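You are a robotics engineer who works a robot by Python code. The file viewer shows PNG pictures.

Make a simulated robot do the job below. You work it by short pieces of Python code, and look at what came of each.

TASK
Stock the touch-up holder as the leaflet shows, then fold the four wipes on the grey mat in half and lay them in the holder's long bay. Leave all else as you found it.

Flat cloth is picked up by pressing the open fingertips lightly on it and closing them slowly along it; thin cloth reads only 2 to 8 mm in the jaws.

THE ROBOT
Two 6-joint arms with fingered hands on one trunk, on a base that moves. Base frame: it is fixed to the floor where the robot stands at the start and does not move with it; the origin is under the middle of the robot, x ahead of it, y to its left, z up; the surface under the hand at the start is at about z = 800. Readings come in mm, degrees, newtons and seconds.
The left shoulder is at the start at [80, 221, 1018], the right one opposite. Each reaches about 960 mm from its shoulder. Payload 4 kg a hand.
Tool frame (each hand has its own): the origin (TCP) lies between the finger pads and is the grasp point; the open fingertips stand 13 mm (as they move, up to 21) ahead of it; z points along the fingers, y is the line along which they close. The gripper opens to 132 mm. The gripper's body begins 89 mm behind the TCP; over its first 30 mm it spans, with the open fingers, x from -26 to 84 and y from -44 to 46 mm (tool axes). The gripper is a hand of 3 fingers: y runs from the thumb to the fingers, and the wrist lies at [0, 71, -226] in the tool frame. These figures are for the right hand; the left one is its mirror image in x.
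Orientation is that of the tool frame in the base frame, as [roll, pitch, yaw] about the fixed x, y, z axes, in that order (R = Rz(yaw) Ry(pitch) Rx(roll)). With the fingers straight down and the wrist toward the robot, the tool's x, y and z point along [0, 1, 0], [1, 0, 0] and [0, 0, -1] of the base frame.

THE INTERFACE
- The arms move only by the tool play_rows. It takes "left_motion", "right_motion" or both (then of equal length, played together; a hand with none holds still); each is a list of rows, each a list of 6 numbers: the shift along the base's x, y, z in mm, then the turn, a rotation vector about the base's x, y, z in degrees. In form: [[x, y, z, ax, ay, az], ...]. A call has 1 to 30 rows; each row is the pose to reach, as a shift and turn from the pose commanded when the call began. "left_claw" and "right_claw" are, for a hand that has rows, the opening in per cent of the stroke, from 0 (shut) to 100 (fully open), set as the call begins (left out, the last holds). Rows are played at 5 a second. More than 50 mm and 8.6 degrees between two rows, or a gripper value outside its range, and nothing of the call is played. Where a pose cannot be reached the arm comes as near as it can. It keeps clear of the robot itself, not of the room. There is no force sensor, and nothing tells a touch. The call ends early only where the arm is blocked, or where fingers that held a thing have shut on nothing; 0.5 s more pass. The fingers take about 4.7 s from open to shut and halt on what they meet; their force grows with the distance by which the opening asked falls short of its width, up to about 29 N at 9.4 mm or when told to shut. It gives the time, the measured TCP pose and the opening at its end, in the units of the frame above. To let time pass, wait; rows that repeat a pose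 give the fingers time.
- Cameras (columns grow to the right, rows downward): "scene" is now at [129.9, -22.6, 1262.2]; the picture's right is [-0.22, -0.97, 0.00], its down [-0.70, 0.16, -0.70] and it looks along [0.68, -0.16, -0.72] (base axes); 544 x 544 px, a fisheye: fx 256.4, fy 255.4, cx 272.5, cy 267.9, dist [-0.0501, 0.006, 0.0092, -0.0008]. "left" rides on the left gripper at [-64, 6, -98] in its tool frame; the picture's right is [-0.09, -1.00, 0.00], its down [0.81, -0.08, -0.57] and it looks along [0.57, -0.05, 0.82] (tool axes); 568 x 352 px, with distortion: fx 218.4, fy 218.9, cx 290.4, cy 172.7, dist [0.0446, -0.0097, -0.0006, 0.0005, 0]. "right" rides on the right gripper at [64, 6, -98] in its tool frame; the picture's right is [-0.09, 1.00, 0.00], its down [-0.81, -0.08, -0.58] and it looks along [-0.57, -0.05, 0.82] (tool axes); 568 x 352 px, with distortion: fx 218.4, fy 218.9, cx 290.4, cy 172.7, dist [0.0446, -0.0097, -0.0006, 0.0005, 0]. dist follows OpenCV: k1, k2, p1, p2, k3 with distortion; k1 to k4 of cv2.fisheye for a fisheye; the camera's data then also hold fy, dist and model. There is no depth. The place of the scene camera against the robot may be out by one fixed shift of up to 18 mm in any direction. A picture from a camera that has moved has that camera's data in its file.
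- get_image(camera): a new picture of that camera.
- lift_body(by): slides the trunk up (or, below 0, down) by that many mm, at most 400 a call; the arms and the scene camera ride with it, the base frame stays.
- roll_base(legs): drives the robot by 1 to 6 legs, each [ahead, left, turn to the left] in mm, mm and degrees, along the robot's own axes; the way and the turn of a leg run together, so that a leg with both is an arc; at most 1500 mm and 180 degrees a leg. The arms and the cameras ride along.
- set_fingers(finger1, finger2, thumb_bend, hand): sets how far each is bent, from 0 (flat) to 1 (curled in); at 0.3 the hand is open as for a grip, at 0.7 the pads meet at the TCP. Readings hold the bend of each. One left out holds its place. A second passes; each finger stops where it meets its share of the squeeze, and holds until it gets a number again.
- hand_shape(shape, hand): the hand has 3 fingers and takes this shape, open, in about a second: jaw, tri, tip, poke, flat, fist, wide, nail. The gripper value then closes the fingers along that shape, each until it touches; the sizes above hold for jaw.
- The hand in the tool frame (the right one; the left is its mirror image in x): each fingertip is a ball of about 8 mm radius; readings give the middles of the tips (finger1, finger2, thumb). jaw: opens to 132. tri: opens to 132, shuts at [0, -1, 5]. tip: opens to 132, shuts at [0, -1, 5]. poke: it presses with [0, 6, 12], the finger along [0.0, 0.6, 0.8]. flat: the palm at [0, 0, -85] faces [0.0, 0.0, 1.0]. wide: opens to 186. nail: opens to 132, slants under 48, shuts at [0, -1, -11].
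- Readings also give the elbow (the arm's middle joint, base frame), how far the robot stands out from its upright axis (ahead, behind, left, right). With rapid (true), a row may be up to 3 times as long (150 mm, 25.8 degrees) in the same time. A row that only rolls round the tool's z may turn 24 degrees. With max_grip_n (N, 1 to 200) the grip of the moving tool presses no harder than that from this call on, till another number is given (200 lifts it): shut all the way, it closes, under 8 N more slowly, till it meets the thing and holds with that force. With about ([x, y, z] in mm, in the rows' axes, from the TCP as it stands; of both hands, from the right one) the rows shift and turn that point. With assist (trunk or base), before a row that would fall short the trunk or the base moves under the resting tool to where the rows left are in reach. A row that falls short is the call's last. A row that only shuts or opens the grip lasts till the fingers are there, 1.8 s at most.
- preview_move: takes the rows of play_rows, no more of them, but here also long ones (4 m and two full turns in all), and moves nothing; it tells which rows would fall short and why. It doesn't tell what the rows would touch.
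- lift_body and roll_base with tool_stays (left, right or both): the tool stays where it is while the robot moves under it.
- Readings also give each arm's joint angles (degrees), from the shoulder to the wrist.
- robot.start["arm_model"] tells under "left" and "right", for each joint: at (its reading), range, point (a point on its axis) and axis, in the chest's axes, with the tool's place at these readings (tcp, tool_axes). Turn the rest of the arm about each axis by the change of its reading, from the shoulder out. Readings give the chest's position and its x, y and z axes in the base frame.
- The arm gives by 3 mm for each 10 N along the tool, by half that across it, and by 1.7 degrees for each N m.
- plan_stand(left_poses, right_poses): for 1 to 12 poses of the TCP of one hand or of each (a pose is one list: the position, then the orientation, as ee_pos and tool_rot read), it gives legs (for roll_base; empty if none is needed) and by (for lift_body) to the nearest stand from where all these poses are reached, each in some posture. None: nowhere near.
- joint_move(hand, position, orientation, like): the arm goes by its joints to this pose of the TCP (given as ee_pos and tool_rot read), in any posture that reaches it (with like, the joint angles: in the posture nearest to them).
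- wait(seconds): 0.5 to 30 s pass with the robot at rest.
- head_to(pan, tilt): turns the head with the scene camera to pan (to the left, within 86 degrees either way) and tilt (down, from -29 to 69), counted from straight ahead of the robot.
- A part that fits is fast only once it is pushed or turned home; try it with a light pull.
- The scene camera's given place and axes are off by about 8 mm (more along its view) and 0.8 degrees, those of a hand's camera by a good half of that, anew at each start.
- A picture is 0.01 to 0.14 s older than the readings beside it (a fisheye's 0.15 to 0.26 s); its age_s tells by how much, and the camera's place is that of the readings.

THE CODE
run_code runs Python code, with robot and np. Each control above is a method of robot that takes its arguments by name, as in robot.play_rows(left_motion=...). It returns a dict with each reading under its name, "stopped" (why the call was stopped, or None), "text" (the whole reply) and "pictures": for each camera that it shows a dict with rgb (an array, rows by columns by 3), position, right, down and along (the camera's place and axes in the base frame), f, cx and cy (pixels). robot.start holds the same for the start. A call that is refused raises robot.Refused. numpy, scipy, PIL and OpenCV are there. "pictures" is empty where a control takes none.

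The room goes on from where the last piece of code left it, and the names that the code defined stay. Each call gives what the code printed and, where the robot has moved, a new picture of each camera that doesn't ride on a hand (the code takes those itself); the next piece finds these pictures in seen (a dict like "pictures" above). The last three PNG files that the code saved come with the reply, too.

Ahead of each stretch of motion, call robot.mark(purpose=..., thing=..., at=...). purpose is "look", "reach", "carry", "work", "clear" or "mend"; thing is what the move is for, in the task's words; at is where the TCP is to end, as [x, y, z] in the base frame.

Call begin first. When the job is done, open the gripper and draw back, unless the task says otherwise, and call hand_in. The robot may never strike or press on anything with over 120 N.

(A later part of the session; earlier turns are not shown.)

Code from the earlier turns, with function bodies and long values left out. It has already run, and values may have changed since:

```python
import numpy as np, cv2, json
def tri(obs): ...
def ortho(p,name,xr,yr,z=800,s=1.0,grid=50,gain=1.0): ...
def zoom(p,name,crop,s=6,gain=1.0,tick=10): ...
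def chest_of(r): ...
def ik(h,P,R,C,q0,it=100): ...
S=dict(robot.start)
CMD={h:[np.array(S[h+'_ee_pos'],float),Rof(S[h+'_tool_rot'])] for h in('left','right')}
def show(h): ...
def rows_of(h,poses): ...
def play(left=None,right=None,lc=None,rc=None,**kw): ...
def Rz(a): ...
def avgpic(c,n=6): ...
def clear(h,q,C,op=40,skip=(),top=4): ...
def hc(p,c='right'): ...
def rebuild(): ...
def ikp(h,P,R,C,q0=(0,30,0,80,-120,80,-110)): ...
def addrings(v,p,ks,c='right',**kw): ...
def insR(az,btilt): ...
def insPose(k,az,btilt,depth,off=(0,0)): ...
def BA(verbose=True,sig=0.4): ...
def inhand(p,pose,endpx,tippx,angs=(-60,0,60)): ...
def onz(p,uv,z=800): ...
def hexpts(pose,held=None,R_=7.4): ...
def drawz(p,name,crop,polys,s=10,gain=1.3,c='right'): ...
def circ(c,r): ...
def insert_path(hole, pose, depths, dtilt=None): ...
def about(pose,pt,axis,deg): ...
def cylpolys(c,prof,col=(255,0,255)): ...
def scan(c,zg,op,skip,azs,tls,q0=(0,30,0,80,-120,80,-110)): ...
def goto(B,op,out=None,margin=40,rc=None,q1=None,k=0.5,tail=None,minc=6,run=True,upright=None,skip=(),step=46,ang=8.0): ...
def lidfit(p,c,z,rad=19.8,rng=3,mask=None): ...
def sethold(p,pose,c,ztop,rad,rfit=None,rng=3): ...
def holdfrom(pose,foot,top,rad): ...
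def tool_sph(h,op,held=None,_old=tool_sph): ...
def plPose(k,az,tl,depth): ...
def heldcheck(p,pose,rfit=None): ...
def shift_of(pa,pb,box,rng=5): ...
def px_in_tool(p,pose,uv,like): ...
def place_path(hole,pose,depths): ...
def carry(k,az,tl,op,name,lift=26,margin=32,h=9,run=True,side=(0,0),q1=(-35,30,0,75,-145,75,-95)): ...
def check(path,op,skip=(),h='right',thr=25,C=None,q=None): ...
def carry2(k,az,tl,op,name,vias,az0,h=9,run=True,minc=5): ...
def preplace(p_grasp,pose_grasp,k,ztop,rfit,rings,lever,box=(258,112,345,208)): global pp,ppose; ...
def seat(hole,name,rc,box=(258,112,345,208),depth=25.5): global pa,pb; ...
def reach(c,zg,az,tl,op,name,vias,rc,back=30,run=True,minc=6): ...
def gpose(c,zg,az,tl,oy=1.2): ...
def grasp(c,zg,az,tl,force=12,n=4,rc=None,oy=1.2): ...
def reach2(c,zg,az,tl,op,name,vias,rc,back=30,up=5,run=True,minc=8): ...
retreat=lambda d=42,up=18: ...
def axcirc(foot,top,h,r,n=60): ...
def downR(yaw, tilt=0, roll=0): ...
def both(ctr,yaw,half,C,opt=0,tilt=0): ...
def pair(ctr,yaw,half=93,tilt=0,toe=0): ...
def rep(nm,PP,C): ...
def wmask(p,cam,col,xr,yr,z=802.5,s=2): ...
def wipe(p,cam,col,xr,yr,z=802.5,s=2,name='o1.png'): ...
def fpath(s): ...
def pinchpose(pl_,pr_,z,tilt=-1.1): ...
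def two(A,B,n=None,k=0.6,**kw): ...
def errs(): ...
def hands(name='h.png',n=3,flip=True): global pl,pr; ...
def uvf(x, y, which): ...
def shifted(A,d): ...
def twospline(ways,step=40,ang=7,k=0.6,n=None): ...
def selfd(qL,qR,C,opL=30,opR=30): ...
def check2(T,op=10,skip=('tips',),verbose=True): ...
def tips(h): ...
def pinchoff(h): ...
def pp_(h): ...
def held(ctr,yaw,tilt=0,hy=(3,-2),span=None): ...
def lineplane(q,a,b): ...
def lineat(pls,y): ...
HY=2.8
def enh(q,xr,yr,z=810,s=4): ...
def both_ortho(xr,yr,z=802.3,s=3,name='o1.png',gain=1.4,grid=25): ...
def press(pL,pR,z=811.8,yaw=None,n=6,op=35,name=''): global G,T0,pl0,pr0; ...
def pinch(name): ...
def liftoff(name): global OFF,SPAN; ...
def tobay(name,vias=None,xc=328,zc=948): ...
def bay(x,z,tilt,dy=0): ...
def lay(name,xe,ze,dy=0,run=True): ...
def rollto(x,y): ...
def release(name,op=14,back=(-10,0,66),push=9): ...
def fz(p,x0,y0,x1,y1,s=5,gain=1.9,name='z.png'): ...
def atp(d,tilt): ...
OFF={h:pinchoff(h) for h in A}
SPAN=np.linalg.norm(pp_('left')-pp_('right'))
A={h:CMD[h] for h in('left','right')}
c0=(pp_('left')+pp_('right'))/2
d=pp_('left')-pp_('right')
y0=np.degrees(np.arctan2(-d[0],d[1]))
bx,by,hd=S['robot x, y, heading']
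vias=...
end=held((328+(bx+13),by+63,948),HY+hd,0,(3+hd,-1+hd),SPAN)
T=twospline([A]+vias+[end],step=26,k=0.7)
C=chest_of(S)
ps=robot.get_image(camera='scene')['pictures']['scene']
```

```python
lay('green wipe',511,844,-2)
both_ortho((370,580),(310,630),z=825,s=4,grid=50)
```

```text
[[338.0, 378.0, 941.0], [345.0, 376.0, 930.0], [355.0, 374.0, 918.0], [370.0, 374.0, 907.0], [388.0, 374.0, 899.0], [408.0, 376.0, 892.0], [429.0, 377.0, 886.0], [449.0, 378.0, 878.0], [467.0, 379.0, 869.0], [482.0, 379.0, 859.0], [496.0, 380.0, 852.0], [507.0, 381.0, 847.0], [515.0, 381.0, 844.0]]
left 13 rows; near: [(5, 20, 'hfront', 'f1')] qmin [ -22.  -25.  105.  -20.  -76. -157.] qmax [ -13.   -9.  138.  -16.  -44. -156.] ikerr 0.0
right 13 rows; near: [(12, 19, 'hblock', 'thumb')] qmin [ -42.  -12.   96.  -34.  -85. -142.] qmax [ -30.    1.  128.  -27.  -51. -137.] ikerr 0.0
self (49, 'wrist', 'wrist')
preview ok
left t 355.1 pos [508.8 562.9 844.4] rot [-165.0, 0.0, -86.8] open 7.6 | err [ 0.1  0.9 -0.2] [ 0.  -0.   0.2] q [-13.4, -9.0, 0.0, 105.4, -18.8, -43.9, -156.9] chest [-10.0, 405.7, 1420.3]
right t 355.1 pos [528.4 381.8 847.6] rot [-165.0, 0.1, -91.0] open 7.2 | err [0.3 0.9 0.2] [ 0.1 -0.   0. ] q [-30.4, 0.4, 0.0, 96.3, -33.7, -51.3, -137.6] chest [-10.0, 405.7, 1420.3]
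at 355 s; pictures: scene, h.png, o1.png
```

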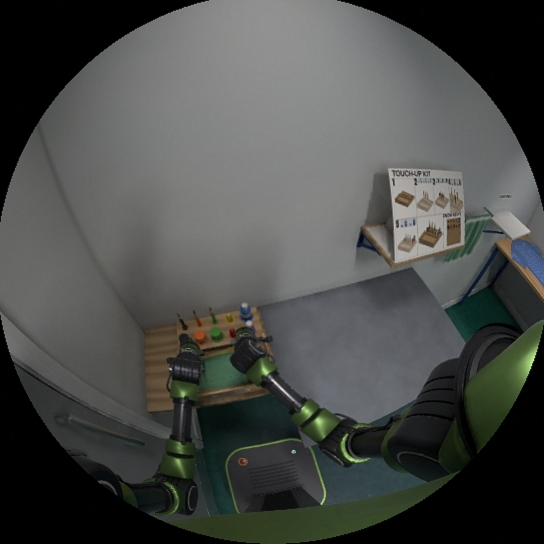

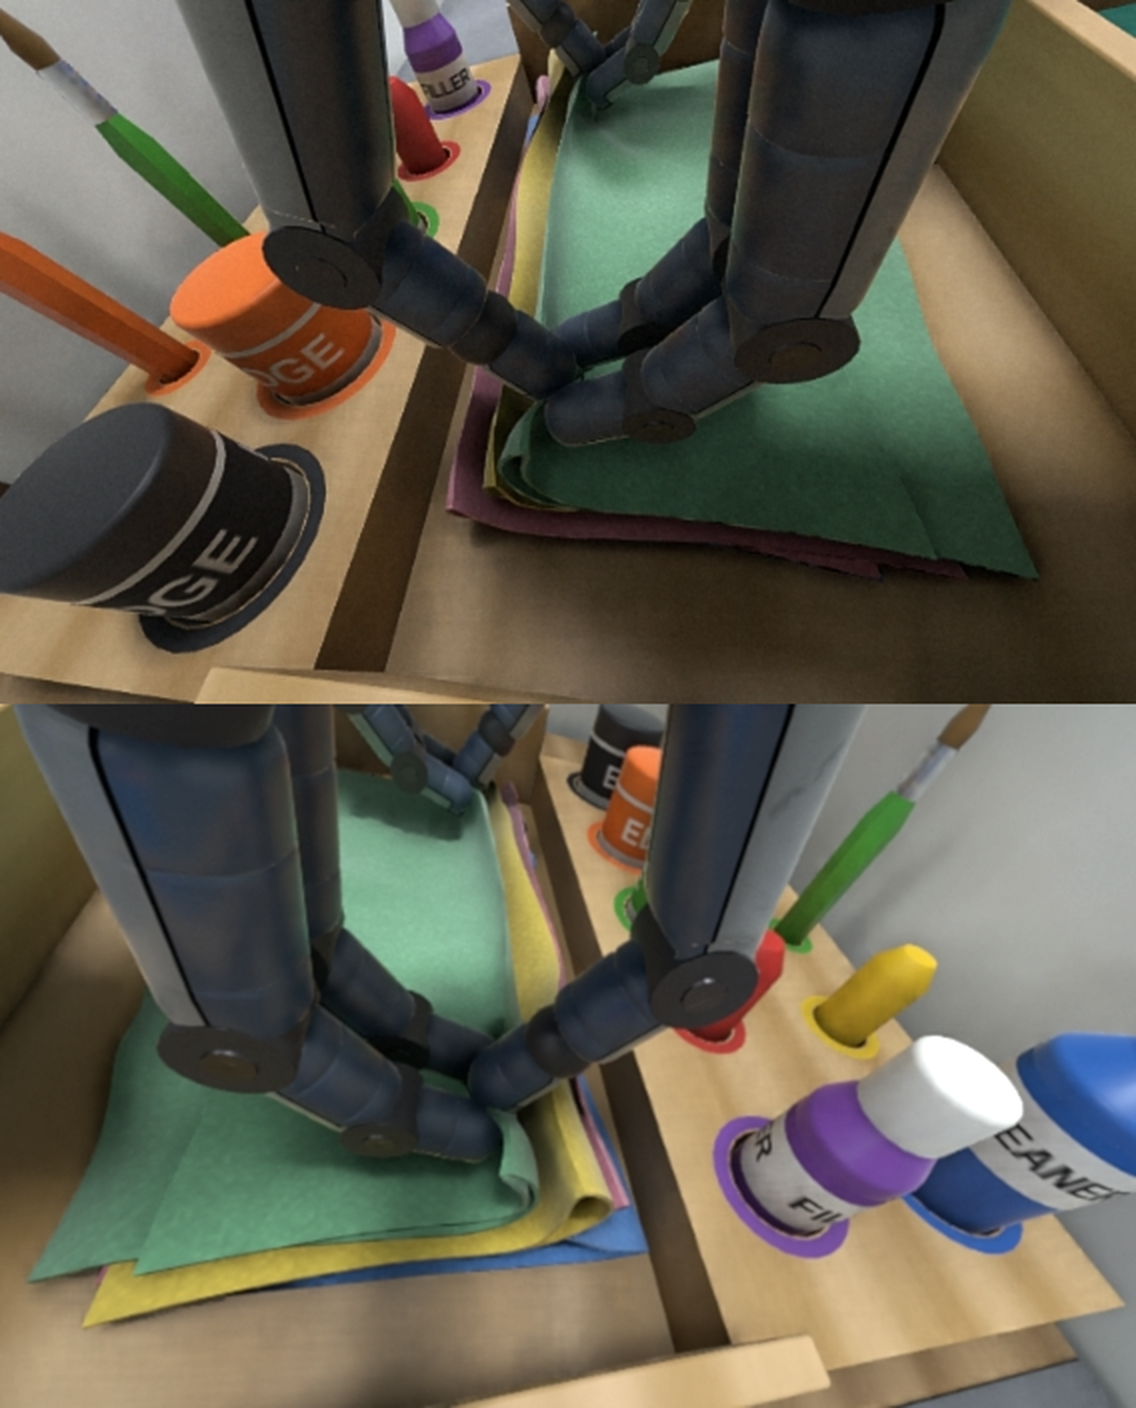

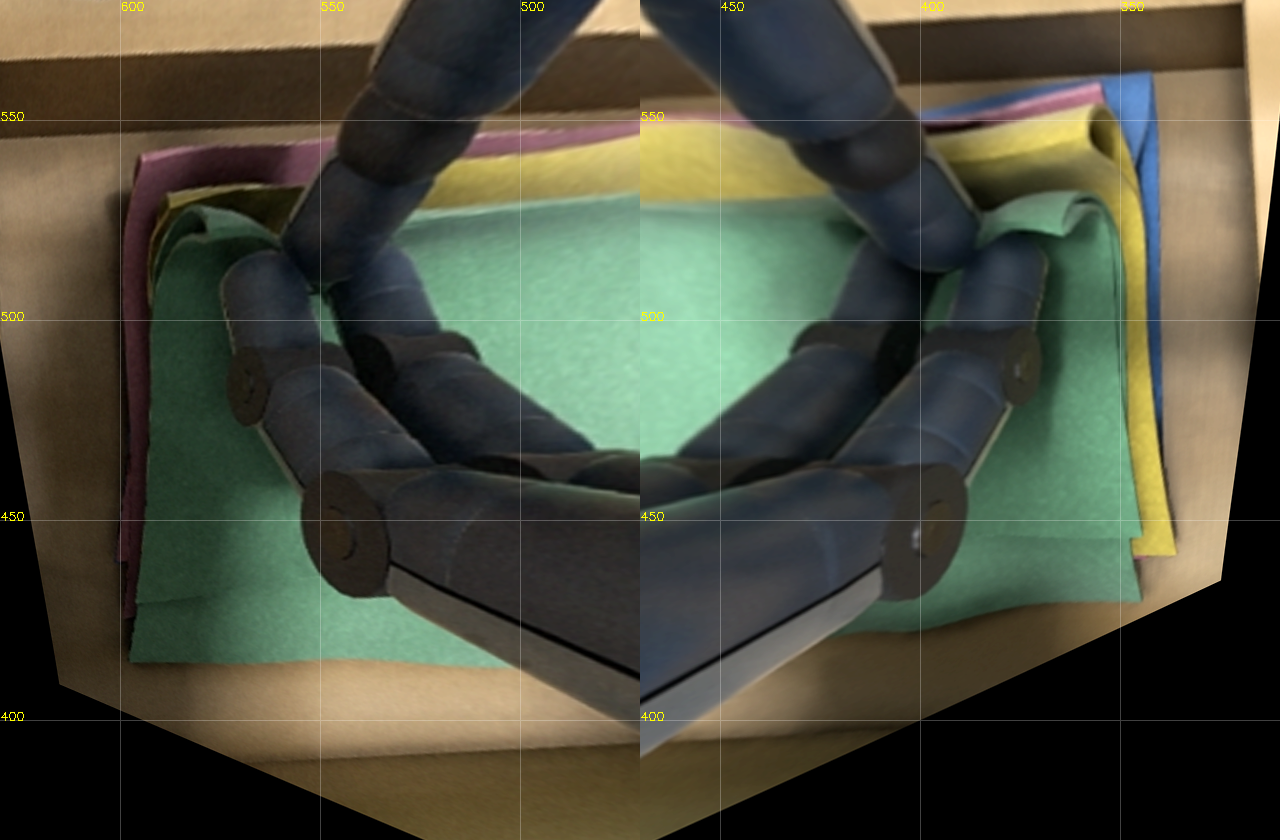

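```python
release('green wipe')
both_ortho((370,580),(310,630),z=822,s=4,grid=50)
```

```text
left t 356.3 pos [508.8 562.9 844.2] rot [-165.0, 0.0, -86.8] open 18.7 | err [ 0.1  0.9 -0.4] [ 0.  -0.   0.2] q [-13.4, -9.0, 0.0, 105.4, -18.9, -43.9, -156.9] chest [-9.7, 405.7, 1420.3]
right t 356.3 pos [528.5 381.8 847.4] rot [-165.0, 0.1, -91.0] open 18.0 | err [0.4 0.9 0. ] [ 0.1 -0.   0. ] q [-30.4, 0.4, 0.0, 96.3, -33.7, -51.3, -137.6] chest [-9.7, 405.7, 1420.3]
left 6 rows; near: [(0, 23, 'hblock', 'thumb')] qmin [ -13.   -8.  106.  -18.  -65. -164.] qmax [ -13.   -5.  115.  -13.  -45. -158.] ikerr 0.0
right 6 rows; near: [(0, 16, 'hblock', 'thumb'), (1, 24, 'hblock', 'thumb')] qmin [ -30.    1.   96.  -33.  -69. -149.] qmax [ -29.    4.  105.  -24.  -52. -139.] ikerr 0.0
self (44, 'wrist', 'wrist')
preview ok
at 358 s; pictures: scene, h.png, o1.png
```

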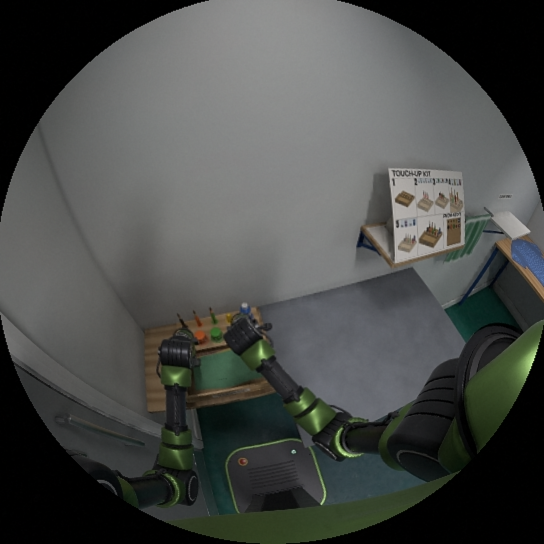

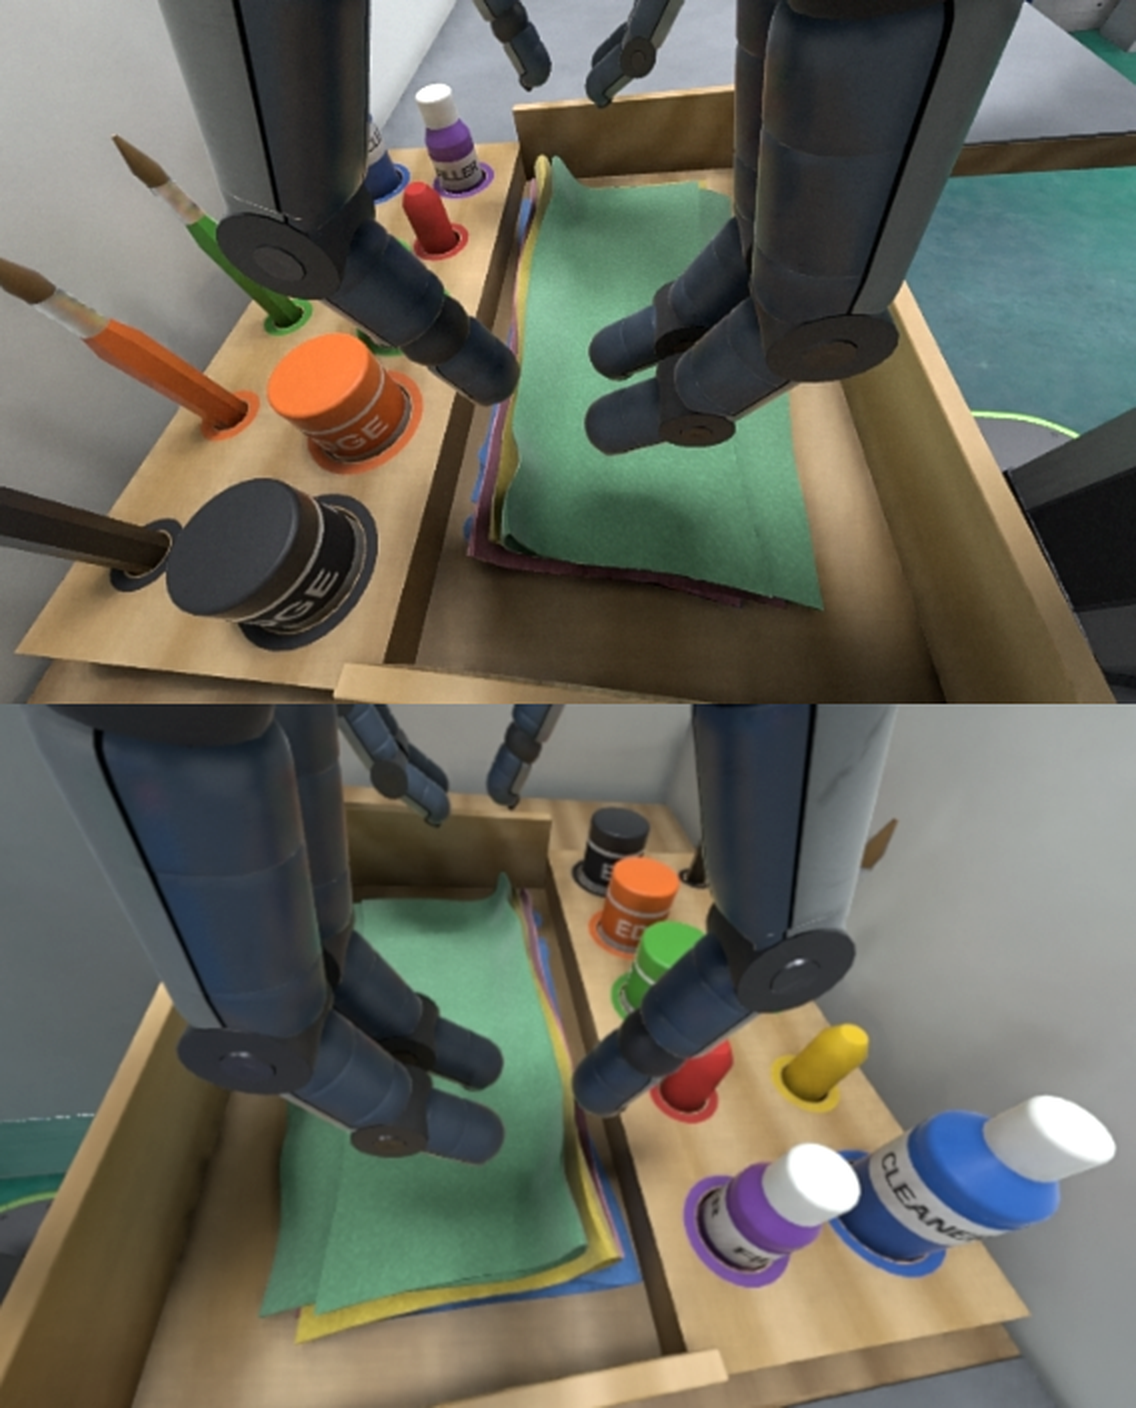

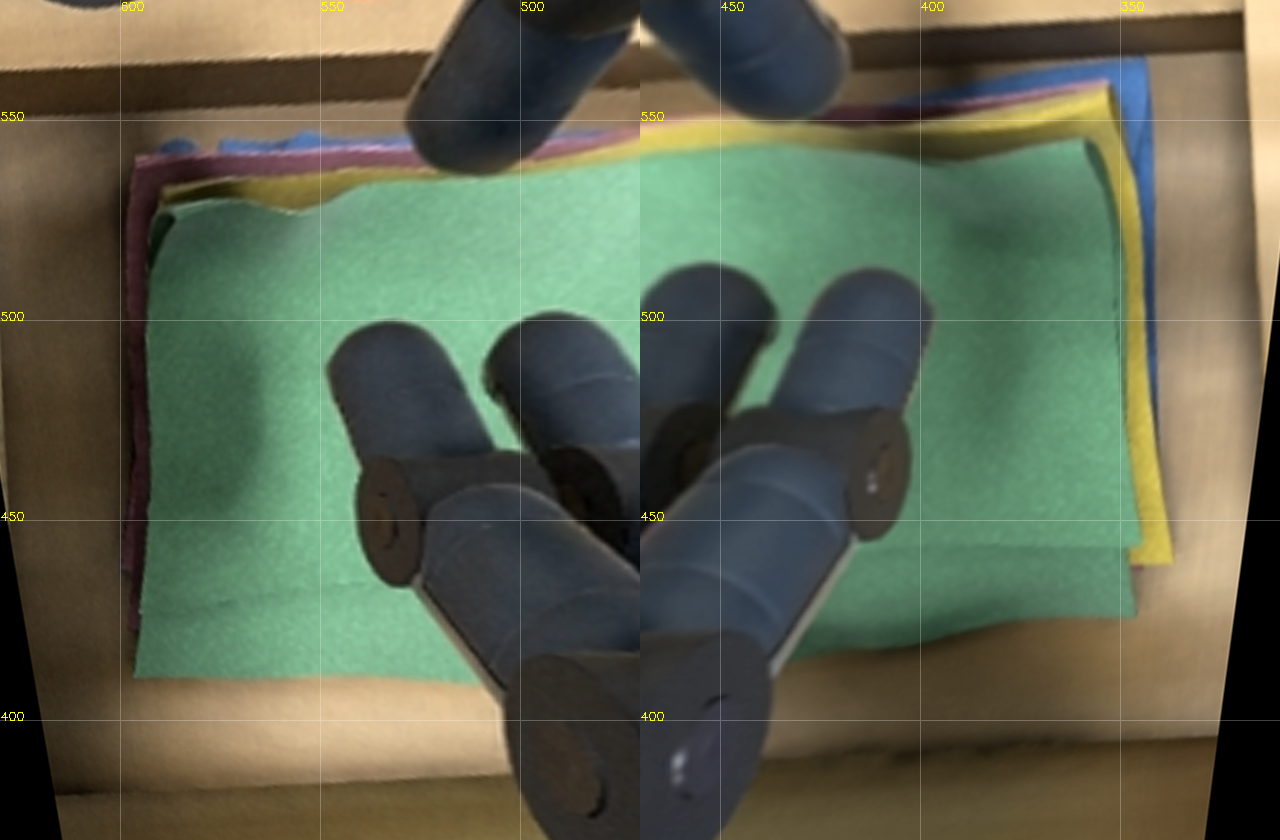

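```python
pl=avgpic('left',6); pr=avgpic('right',6); ps=avgpic('scene',6)
fz(pl,240,50,420,150,s=6,gain=1.5,name='z.png')
fz(pr,150,60,300,140,s=7,gain=1.6,name='z2.png')
zoom(ps,'z3.png',(170,335,280,410),s=9,gain=1.6)
```

```text
at 358 s; pictures: z.png, z2.png, z3.png
```

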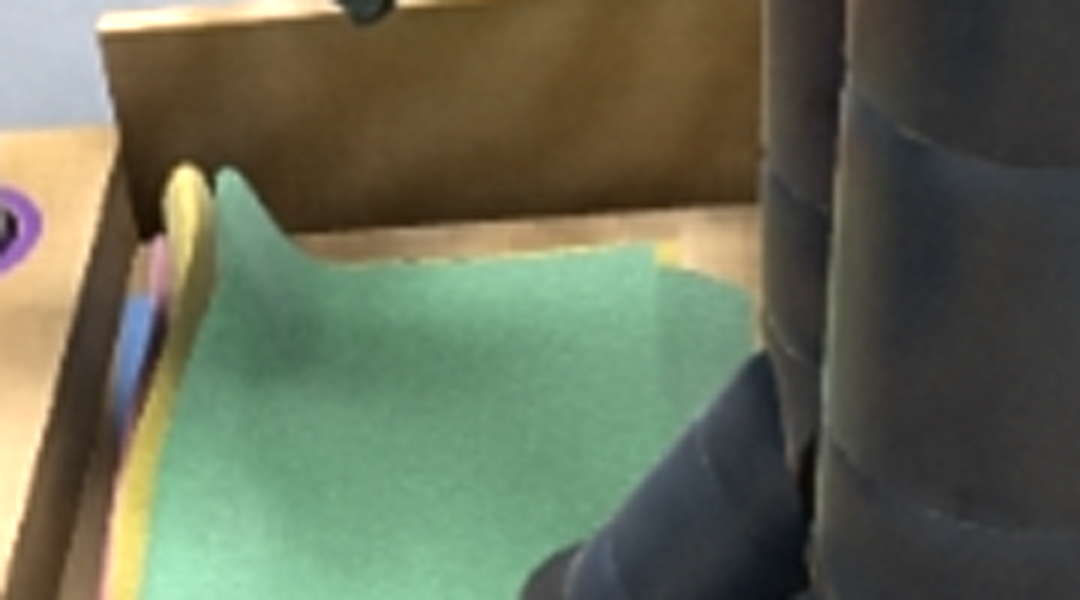

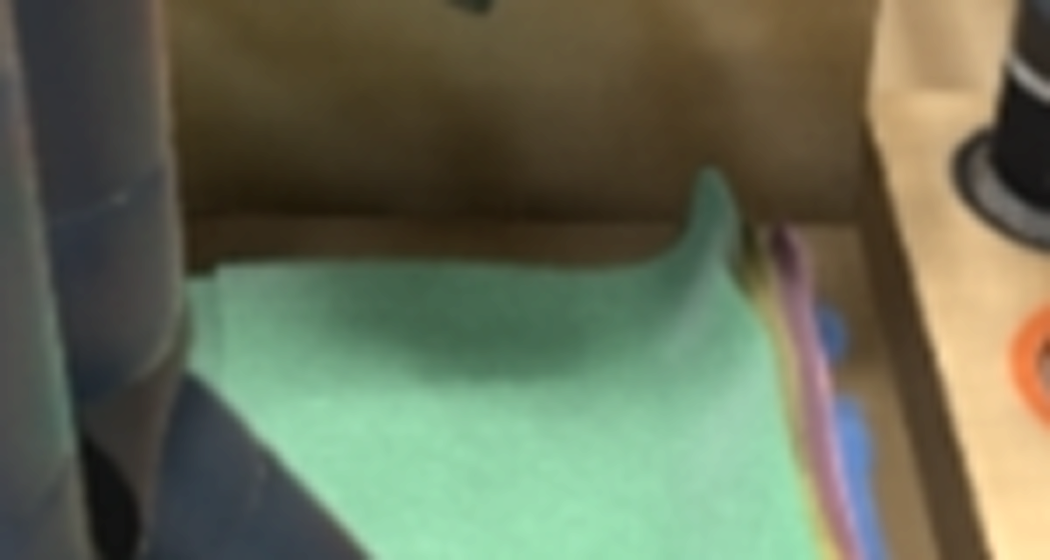

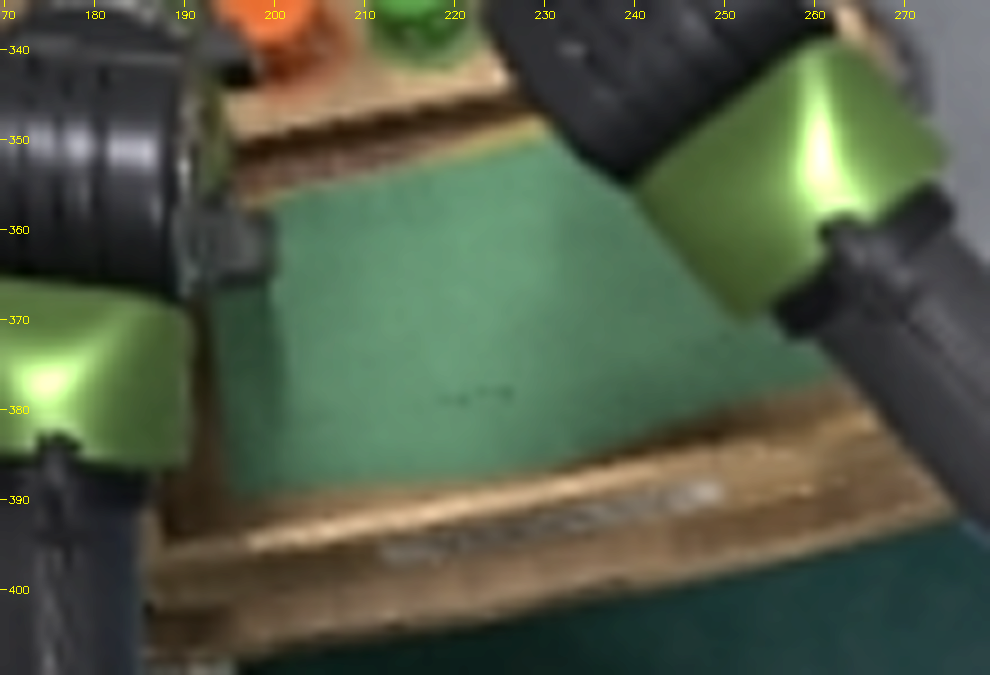

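```python
L=hc(pl,'left'); Rr=hc(pr,'right'); Sc=hc(ps,'scene')
def fzuv(x,y,x0,y0,s): return (567-(x0+(x+.5)/s-.5),351-(y0+(y+.5)/s-.5))
print('top NR',tri([(L,fzuv(655,244,240,50,6)),(Rr,uvf(315,1313,'right'))]))
print('top NL',tri([(Rr,fzuv(218,266,150,60,7)),(L,uvf(773,596,'left'))]))
print('ear R',tri([(L,fzuv(226,167,240,50,6)),(Rr,uvf(585,1246,'right'))]))
print('ear L',tri([(Rr,fzuv(712,168,150,60,7)),(L,uvf(505,537,'left'))]))
print('yellow ear R',tri([(L,fzuv(186,163,240,50,6)),(Rr,uvf(616,1258,'right'))]))
for z in(810,815,820):
    print(z,'bot NL',np.round(onz(L,uvf(823,609,'left'),z),1),'bot NR',np.round(onz(Rr,uvf(261,1316,'right'),z),1))
    print('   mid top',np.round(onz(Sc,(170+490/9-.5,335+393/9-.5),z),1),'mid bottom',np.round(onz(Sc,(170+505/9-.5,335+468/9-.5),z),1),'crease',np.round(onz(Sc,(170+450/9-.5,335+165/9-.5),z),1))
```

```text
top NR (array([442.9, 345.3, 820.1]), [[0.3, -0.1], [0.7, -0.1]])
top NL (array([425.1, 594.1, 817.5]), [[0.0, 0.0], [0.1, 0.0]])
ear R (array([538.2, 352.8, 847.1]), [[0.7, 0.1], [1.2, -0.3]])
ear L (array([520.3, 592.4, 845.1]), [[-0.2, 0.0], [-0.4, -0.0]])
yellow ear R (array([548.7, 348.2, 845.8]), [[1.0, 0.2], [1.8, -0.4]])
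810 bot NL [[406.4 594.6 810. ]] bot NR [[421.7 348.  810. ]]
   mid top [[440.  484.3 810. ]] mid bottom [[406.9 483.1 810. ]] crease [[545.4 487.3 810. ]]
815 bot NL [[408.2 595.3 815. ]] bot NR [[423.7 347.2 815. ]]
   mid top [[438.1 483.7 815. ]] mid bottom [[405.2 482.4 815. ]] crease [[542.9 486.6 815. ]]
820 bot NL [[410.  596.1 820. ]] bot NR [[425.7 346.5 820. ]]
   mid top [[436.2 483.  820. ]] mid bottom [[403.4 481.8 820. ]] crease [[540.4 486.  820. ]]
at 358 s; pictures: none, as the robot has not moved
```

```python
from scipy.ndimage import gaussian_filter
def band(im): 
    g=im[...,1].astype(float); return gaussian_filter(g,1.5)-gaussian_filter(g,7)
for (x0,x1,y0_,y1_) in [(503,535,480,560),(515,538,400,460),(505,530,545,580),(450,500,560,585),(450,510,360,390)]:
    o=[]
    for z in np.arange(812,830,0.5):
        a=band(ortho(L,None,(x0,x1),(y0_,y1_),z=z,s=2,grid=0)); b=band(ortho(Rr,None,(x0,x1),(y0_,y1_),z=z,s=2,grid=0))
        o.append((round(float((a*b).sum()/np.sqrt((a*a).sum()*(b*b).sum())),2),float(z)))
    print((x0,x1,y0_,y1_),sorted(o)[::-1][:4])
ortho(L,'o2.png',(370,580),(310,630),z=820,s=3,grid=50,gain=1.4); ortho(Rr,'o3.png',(370,580),(310,630),z=820,s=3,grid=50,gain=1.4)
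show('left'); show('right')
```

```text
(503, 535, 480, 560) [(0.53, 829.5), (0.5, 829.0), (0.48, 828.5), (0.47, 828.0)]
(515, 538, 400, 460) [(0.3, 825.5), (0.29, 825.0), (0.28, 826.0), (0.26, 824.5)]
(505, 530, 545, 580) [(0.21, 816.0), (0.21, 815.5), (0.2, 817.5), (0.2, 817.0)]
(450, 500, 560, 585) [(0.85, 818.0), (0.85, 817.5), (0.85, 817.0), (0.84, 818.5)]
(450, 510, 360, 390) [(0.59, 820.0), (0.58, 819.5), (0.55, 820.5), (0.52, 819.0)]
left t 358.1 pos [498.5 563.2 910.4] rot [-173.0, 0.5, -86.8] open 19.1 | err [-0.2  1.2 -0.2] [0.1 0.  0.2] q [-12.7, -4.7, 0.0, 115.0, -12.6, -64.8, -164.5] chest [-9.5, 405.6, 1420.3]
right t 358.1 pos [518.2 381.5 913.2] rot [-173.0, -0.2, -91.0] open 18.0 | err [ 0.1  0.6 -0.2] [-0.1  0.  -0. ] q [-29.1, 4.3, 0.0, 105.5, -23.8, -68.8, -149.1] chest [-9.5, 405.6, 1420.3]
at 358 s; pictures: o2.png, o3.png
```

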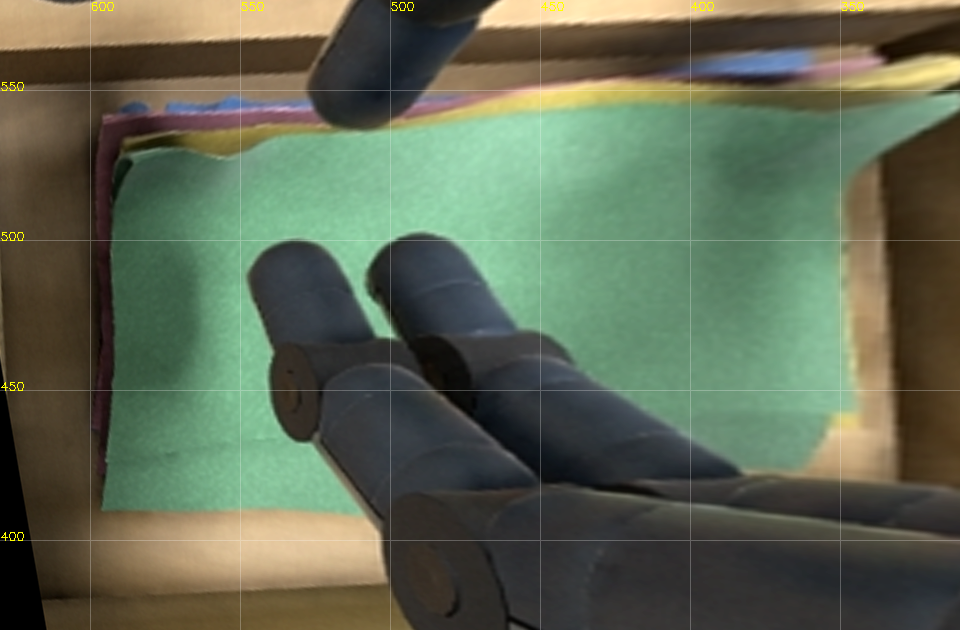

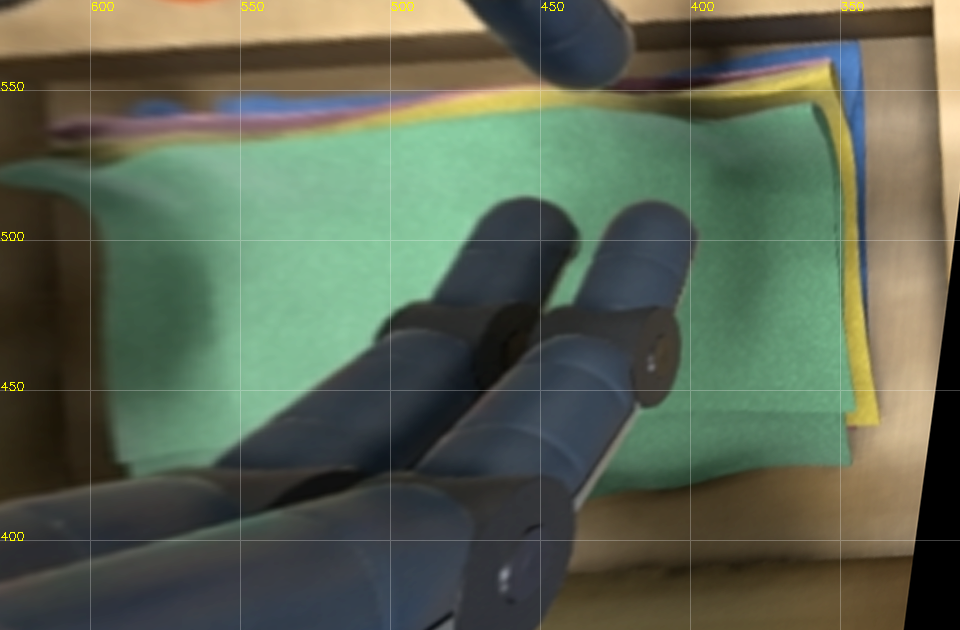

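```python
A={h:CMD[h] for h in('left','right')}
via={'left':(np.array([487,498,878.]),downR(3,2.5)),'right':(np.array([490,308,925.]),downR(0,3))}
end={'left':(np.array([482,473,835.]),downR(2.8,0)),'right':(np.array([470,275,930.]),downR(0,0))}
T=twospline([A,via,end],step=24,k=0.8)
print(np.round([p for p,R in T['left']]).tolist())
C=chest_of(S)
print(check(T['left'],20,('tips','side','hfloor'),h='left')); print(check(T['right'],132,('side','hfloor'),h='right'))
q={h:np.array(S[h+'_joint angles'],float) for h in A}; sd=[]
for i in range(len(T['left'])):
    for h in T: q[h],_=ik(h,*T[h][i],C,q[h])
    sd.append(selfd(q['left'],q['right'],C,20,132))
print(sd)
qq,_=ik('left',np.array([457,472,831.]),downR(2.8,0),C,q['left']); print(clear('left',qq,C,20,('tips','side','hfloor')))
print(robot.preview_move(**{h+'_motion':rows_of(h,T[h]) for h in T})['text'][:300])
```

```text
[[498.0, 556.0, 908.0], [495.0, 543.0, 904.0], [492.0, 525.0, 897.0], [489.0, 507.0, 886.0], [486.0, 491.0, 870.0], [484.0, 482.0, 854.0], [483.0, 476.0, 841.0], [482.0, 473.0, 835.0]]
left 8 rows; near: [] qmin [ -25.   -4.   99.  -19.  -67. -163.] qmax [ -14.   -0.  114.  -13.  -64. -149.] ikerr 0.0
(43, np.float64(0.0014101639273833653))
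right 8 rows; near: [(0, 19, 'pbot_in2', 'thumb'), (1, 19, 'pbot_in2', 'thumb'), (2, 24, 'pbot_in2', 'thumb')] qmin [ -28.   -4.  106.  -23.  -76. -166.] qmax [ -15.    4.  119.  -10.  -69. -150.] ikerr 0.0
(19, np.float64(0.0013686074547693097))
[(44, 'wrist', 'wrist'), (44, 'wrist', 'wrist'), (46, 'wrist', 'wrist'), (51, 'wrist', 'wrist'), (63, 'wrist', 'wrist'), (78, 'wrist', 'wrist'), (91, 'wrist', 'wrist'), (93, 'wrist', 'lug')]
[(25, 'hfront', 'f2'), (65, 'hblock', 'thumb'), (72, 'gpot_in', 'thumb'), (80, 'bar', 'elbow')]
every row is in reach
left fingertips at the last pose, as now bent (base frame): [[464.0, 485.0, 830.0], [465.0, 461.0, 830.0], [500.0, 475.0, 831.0]]
right fingertips at the last pose, as now bent (base frame): [[453.0, 264.0, 925.0], [453.0, 288.0, 925.0], [488.0, 276.0, 926.0]]
at 358 s; pictures: scene
```

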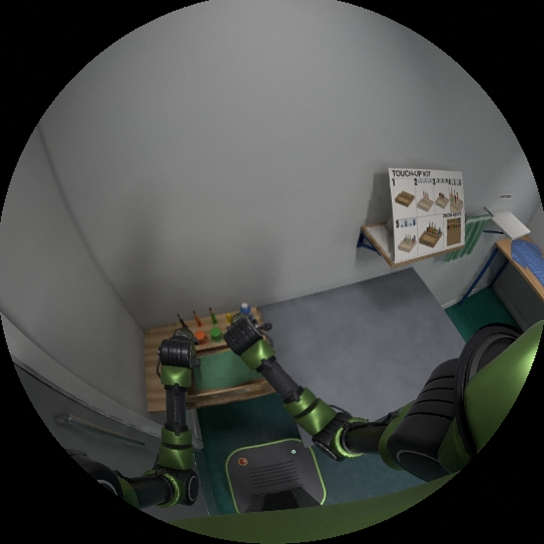

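```python
via={'left':(np.array([487,498,878.]),downR(3,2.5)),'right':(np.array([474,312,932.]),downR(0,3))}
end={'left':(np.array([482,473,835.]),downR(2.8,0)),'right':(np.array([462,280,935.]),downR(0,0))}
T=twospline([A,via,end],step=24,k=0.8)
print(check(T['right'],132,('side','hfloor'),h='right'))
robot.mark(purpose='reach',thing='green wipe (even up the fold)',at=[482.,473.,835.])
r=play(left=T['left'],right=T['right'],rc=100); show('left'); show('right'); print(tips('left'))
hands(n=4); pl1,pr1=pl,pr
ortho(hc(pr,'right'),'o3.png',(370,580),(310,630),z=818,s=4,grid=50,gain=1.4)
```

```text
right 8 rows; near: [(0, 20, 'pbot_in2', 'thumb'), (1, 23, 'pbot_in2', 'thumb')] qmin [ -28.   -4.  106.  -23.  -78. -165.] qmax [ -16.    4.  120.  -11.  -69. -150.] ikerr 0.0
(20, np.float64(0.0013380550862435558))
left t 360.2 pos [481.7 473.3 834.9] rot [-179.8, 0.0, -87.3] open 19.1 | err [-0.3  0.3 -0.1] [ 0.  -0.2 -0.1] q [-25.2, -0.7, 0.0, 99.7, -19.3, -63.3, -149.6] chest [-9.6, 405.1, 1420.3]
right t 360.2 pos [462.2 280.4 934.9] rot [-179.9, -0.1, -89.9] open 131.8 | err [ 0.2  0.4 -0.1] [-0.1 -0.1  0.1] q [-16.1, -4.4, 0.0, 120.7, -10.9, -77.5, -164.9] chest [-9.6, 405.1, 1420.3]
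[[464.6 485.  829.8]
 [464.9 461.1 829.5]
 [499.6 473.9 831.7]]
at 360 s; pictures: scene, h.png, o3.png
```

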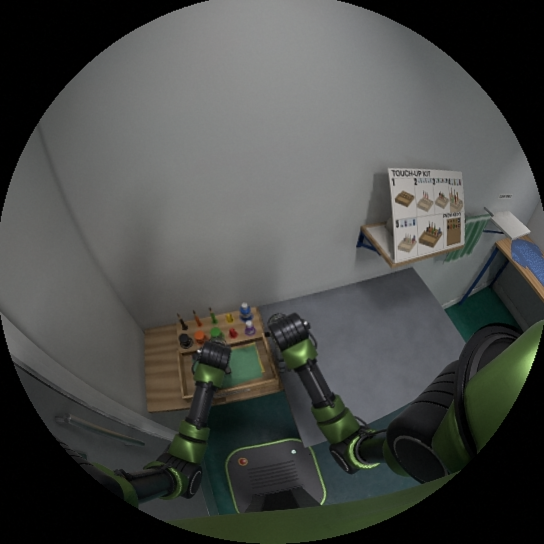

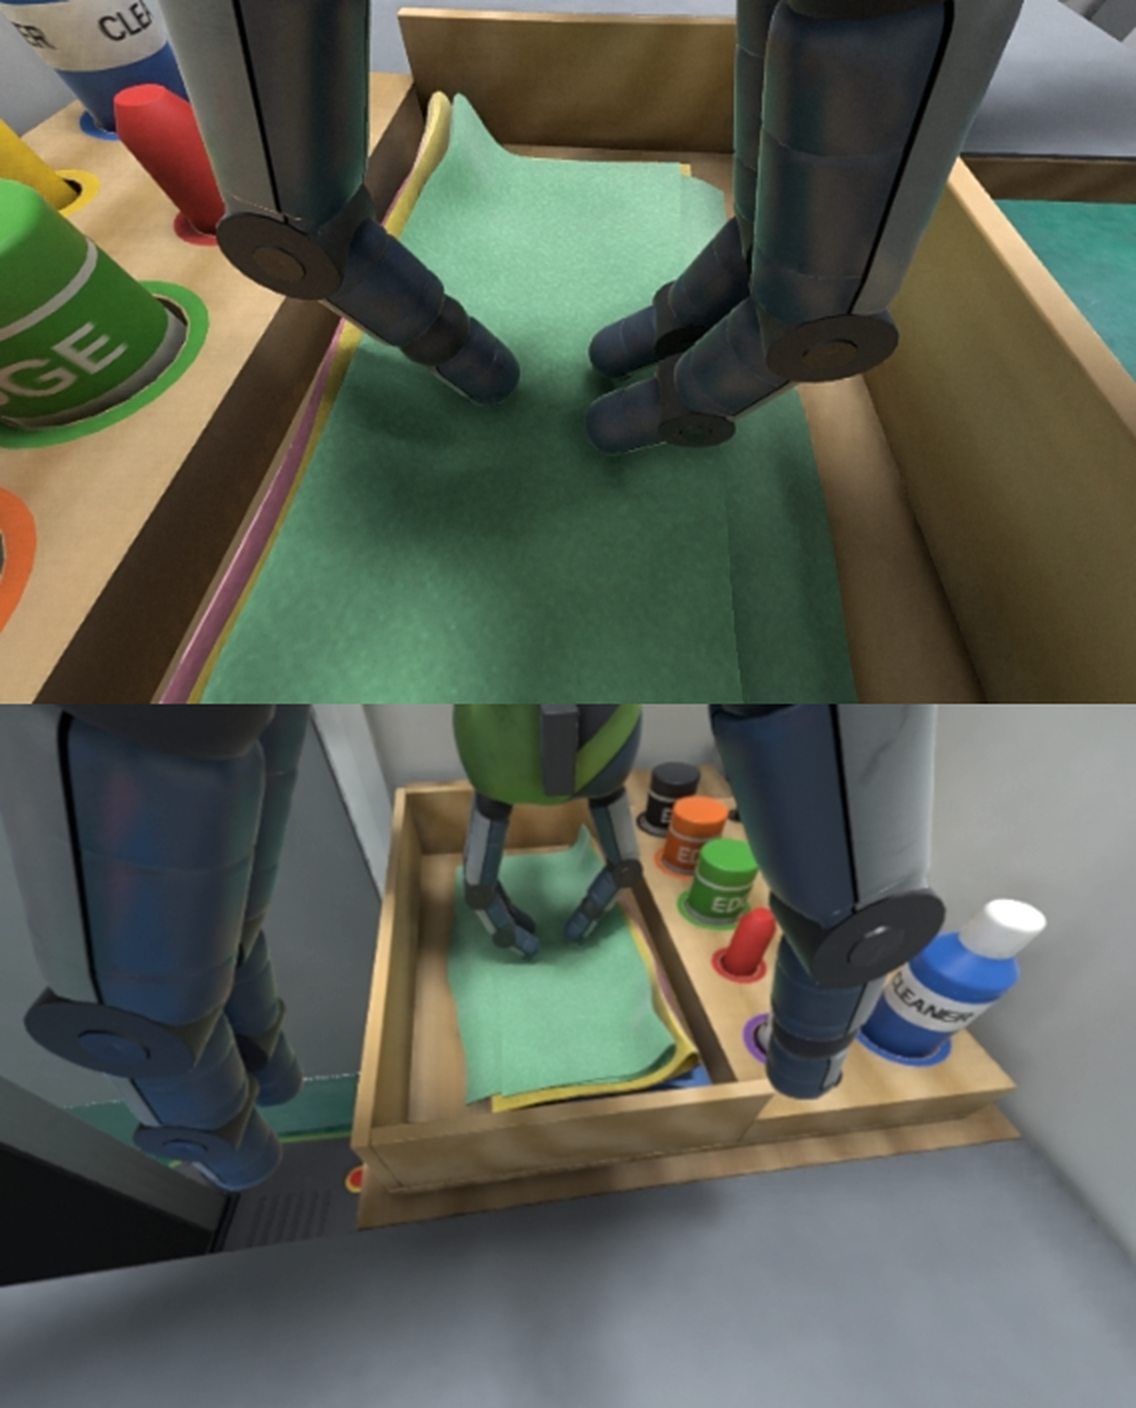

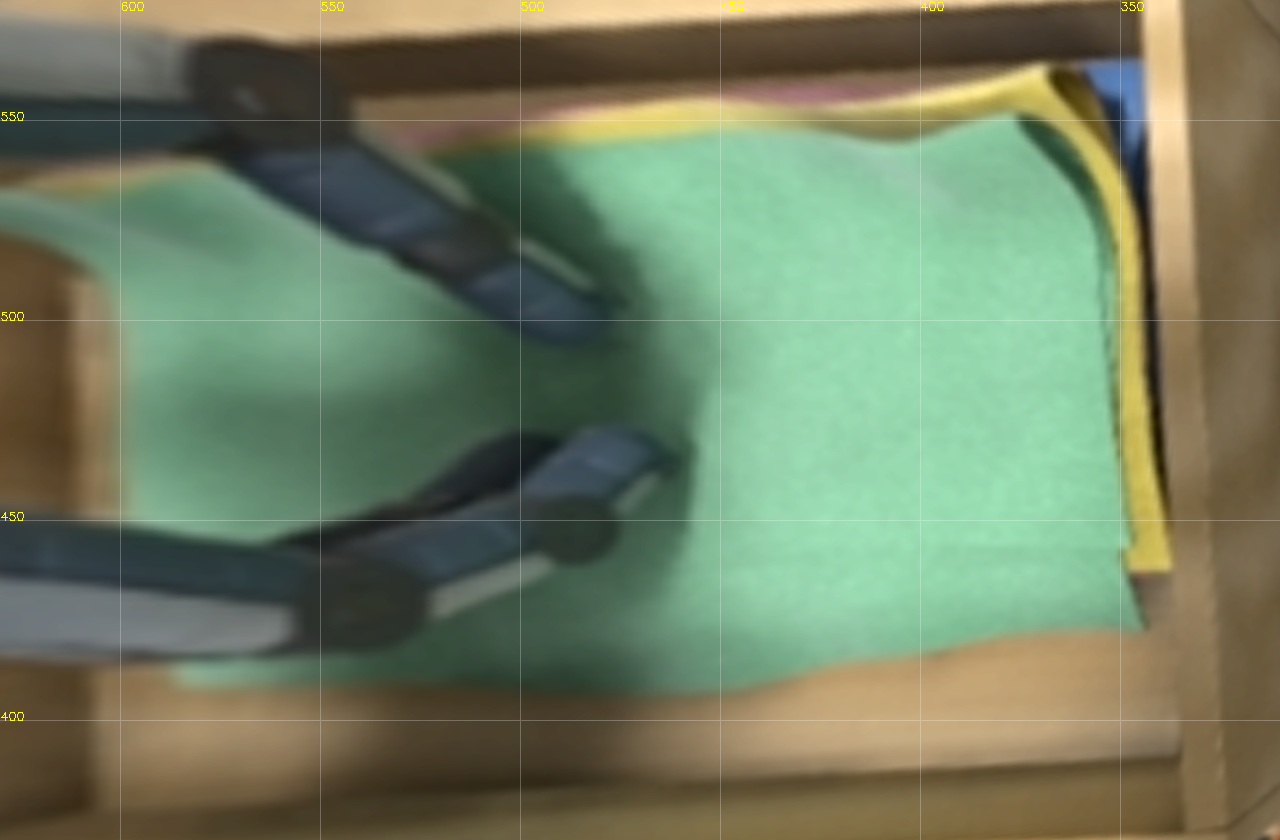

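```python
R0=downR(2.8,0); u=Rz(2.8)@[-1,0,0]; p0=np.array([482,473,831.6])
P=[(p0+[0,0,1.6],R0),(p0+[0,0,.3],R0),(p0+u*1.5,R0),(p0+u*4.5,R0),(p0+u*8,R0)]
robot.mark(purpose='work',thing='green wipe (even up the fold)',at=list(map(float,p0+u*24)))
r=play(left=P); show('left'); print(tips('left'))
hands(n=4)
ortho(hc(pr,'right'),'o3.png',(370,580),(310,630),z=818,s=4,grid=50,gain=1.4)
```

```text
left t 362.1 pos [473.9 473.3 831.2] rot [-179.8, -0.1, -87.3] open 19.1 | err [-0.1  0.7 -0.4] [-0.1 -0.2 -0.1] q [-25.7, -1.9, 0.0, 100.3, -19.7, -63.0, -148.9] chest [-9.5, 405.1, 1420.3]
[[456.8 485.  826.1]
 [457.1 461.1 825.9]
 [491.8 473.9 828. ]]
at 362 s; pictures: scene, h.png, o3.png
```

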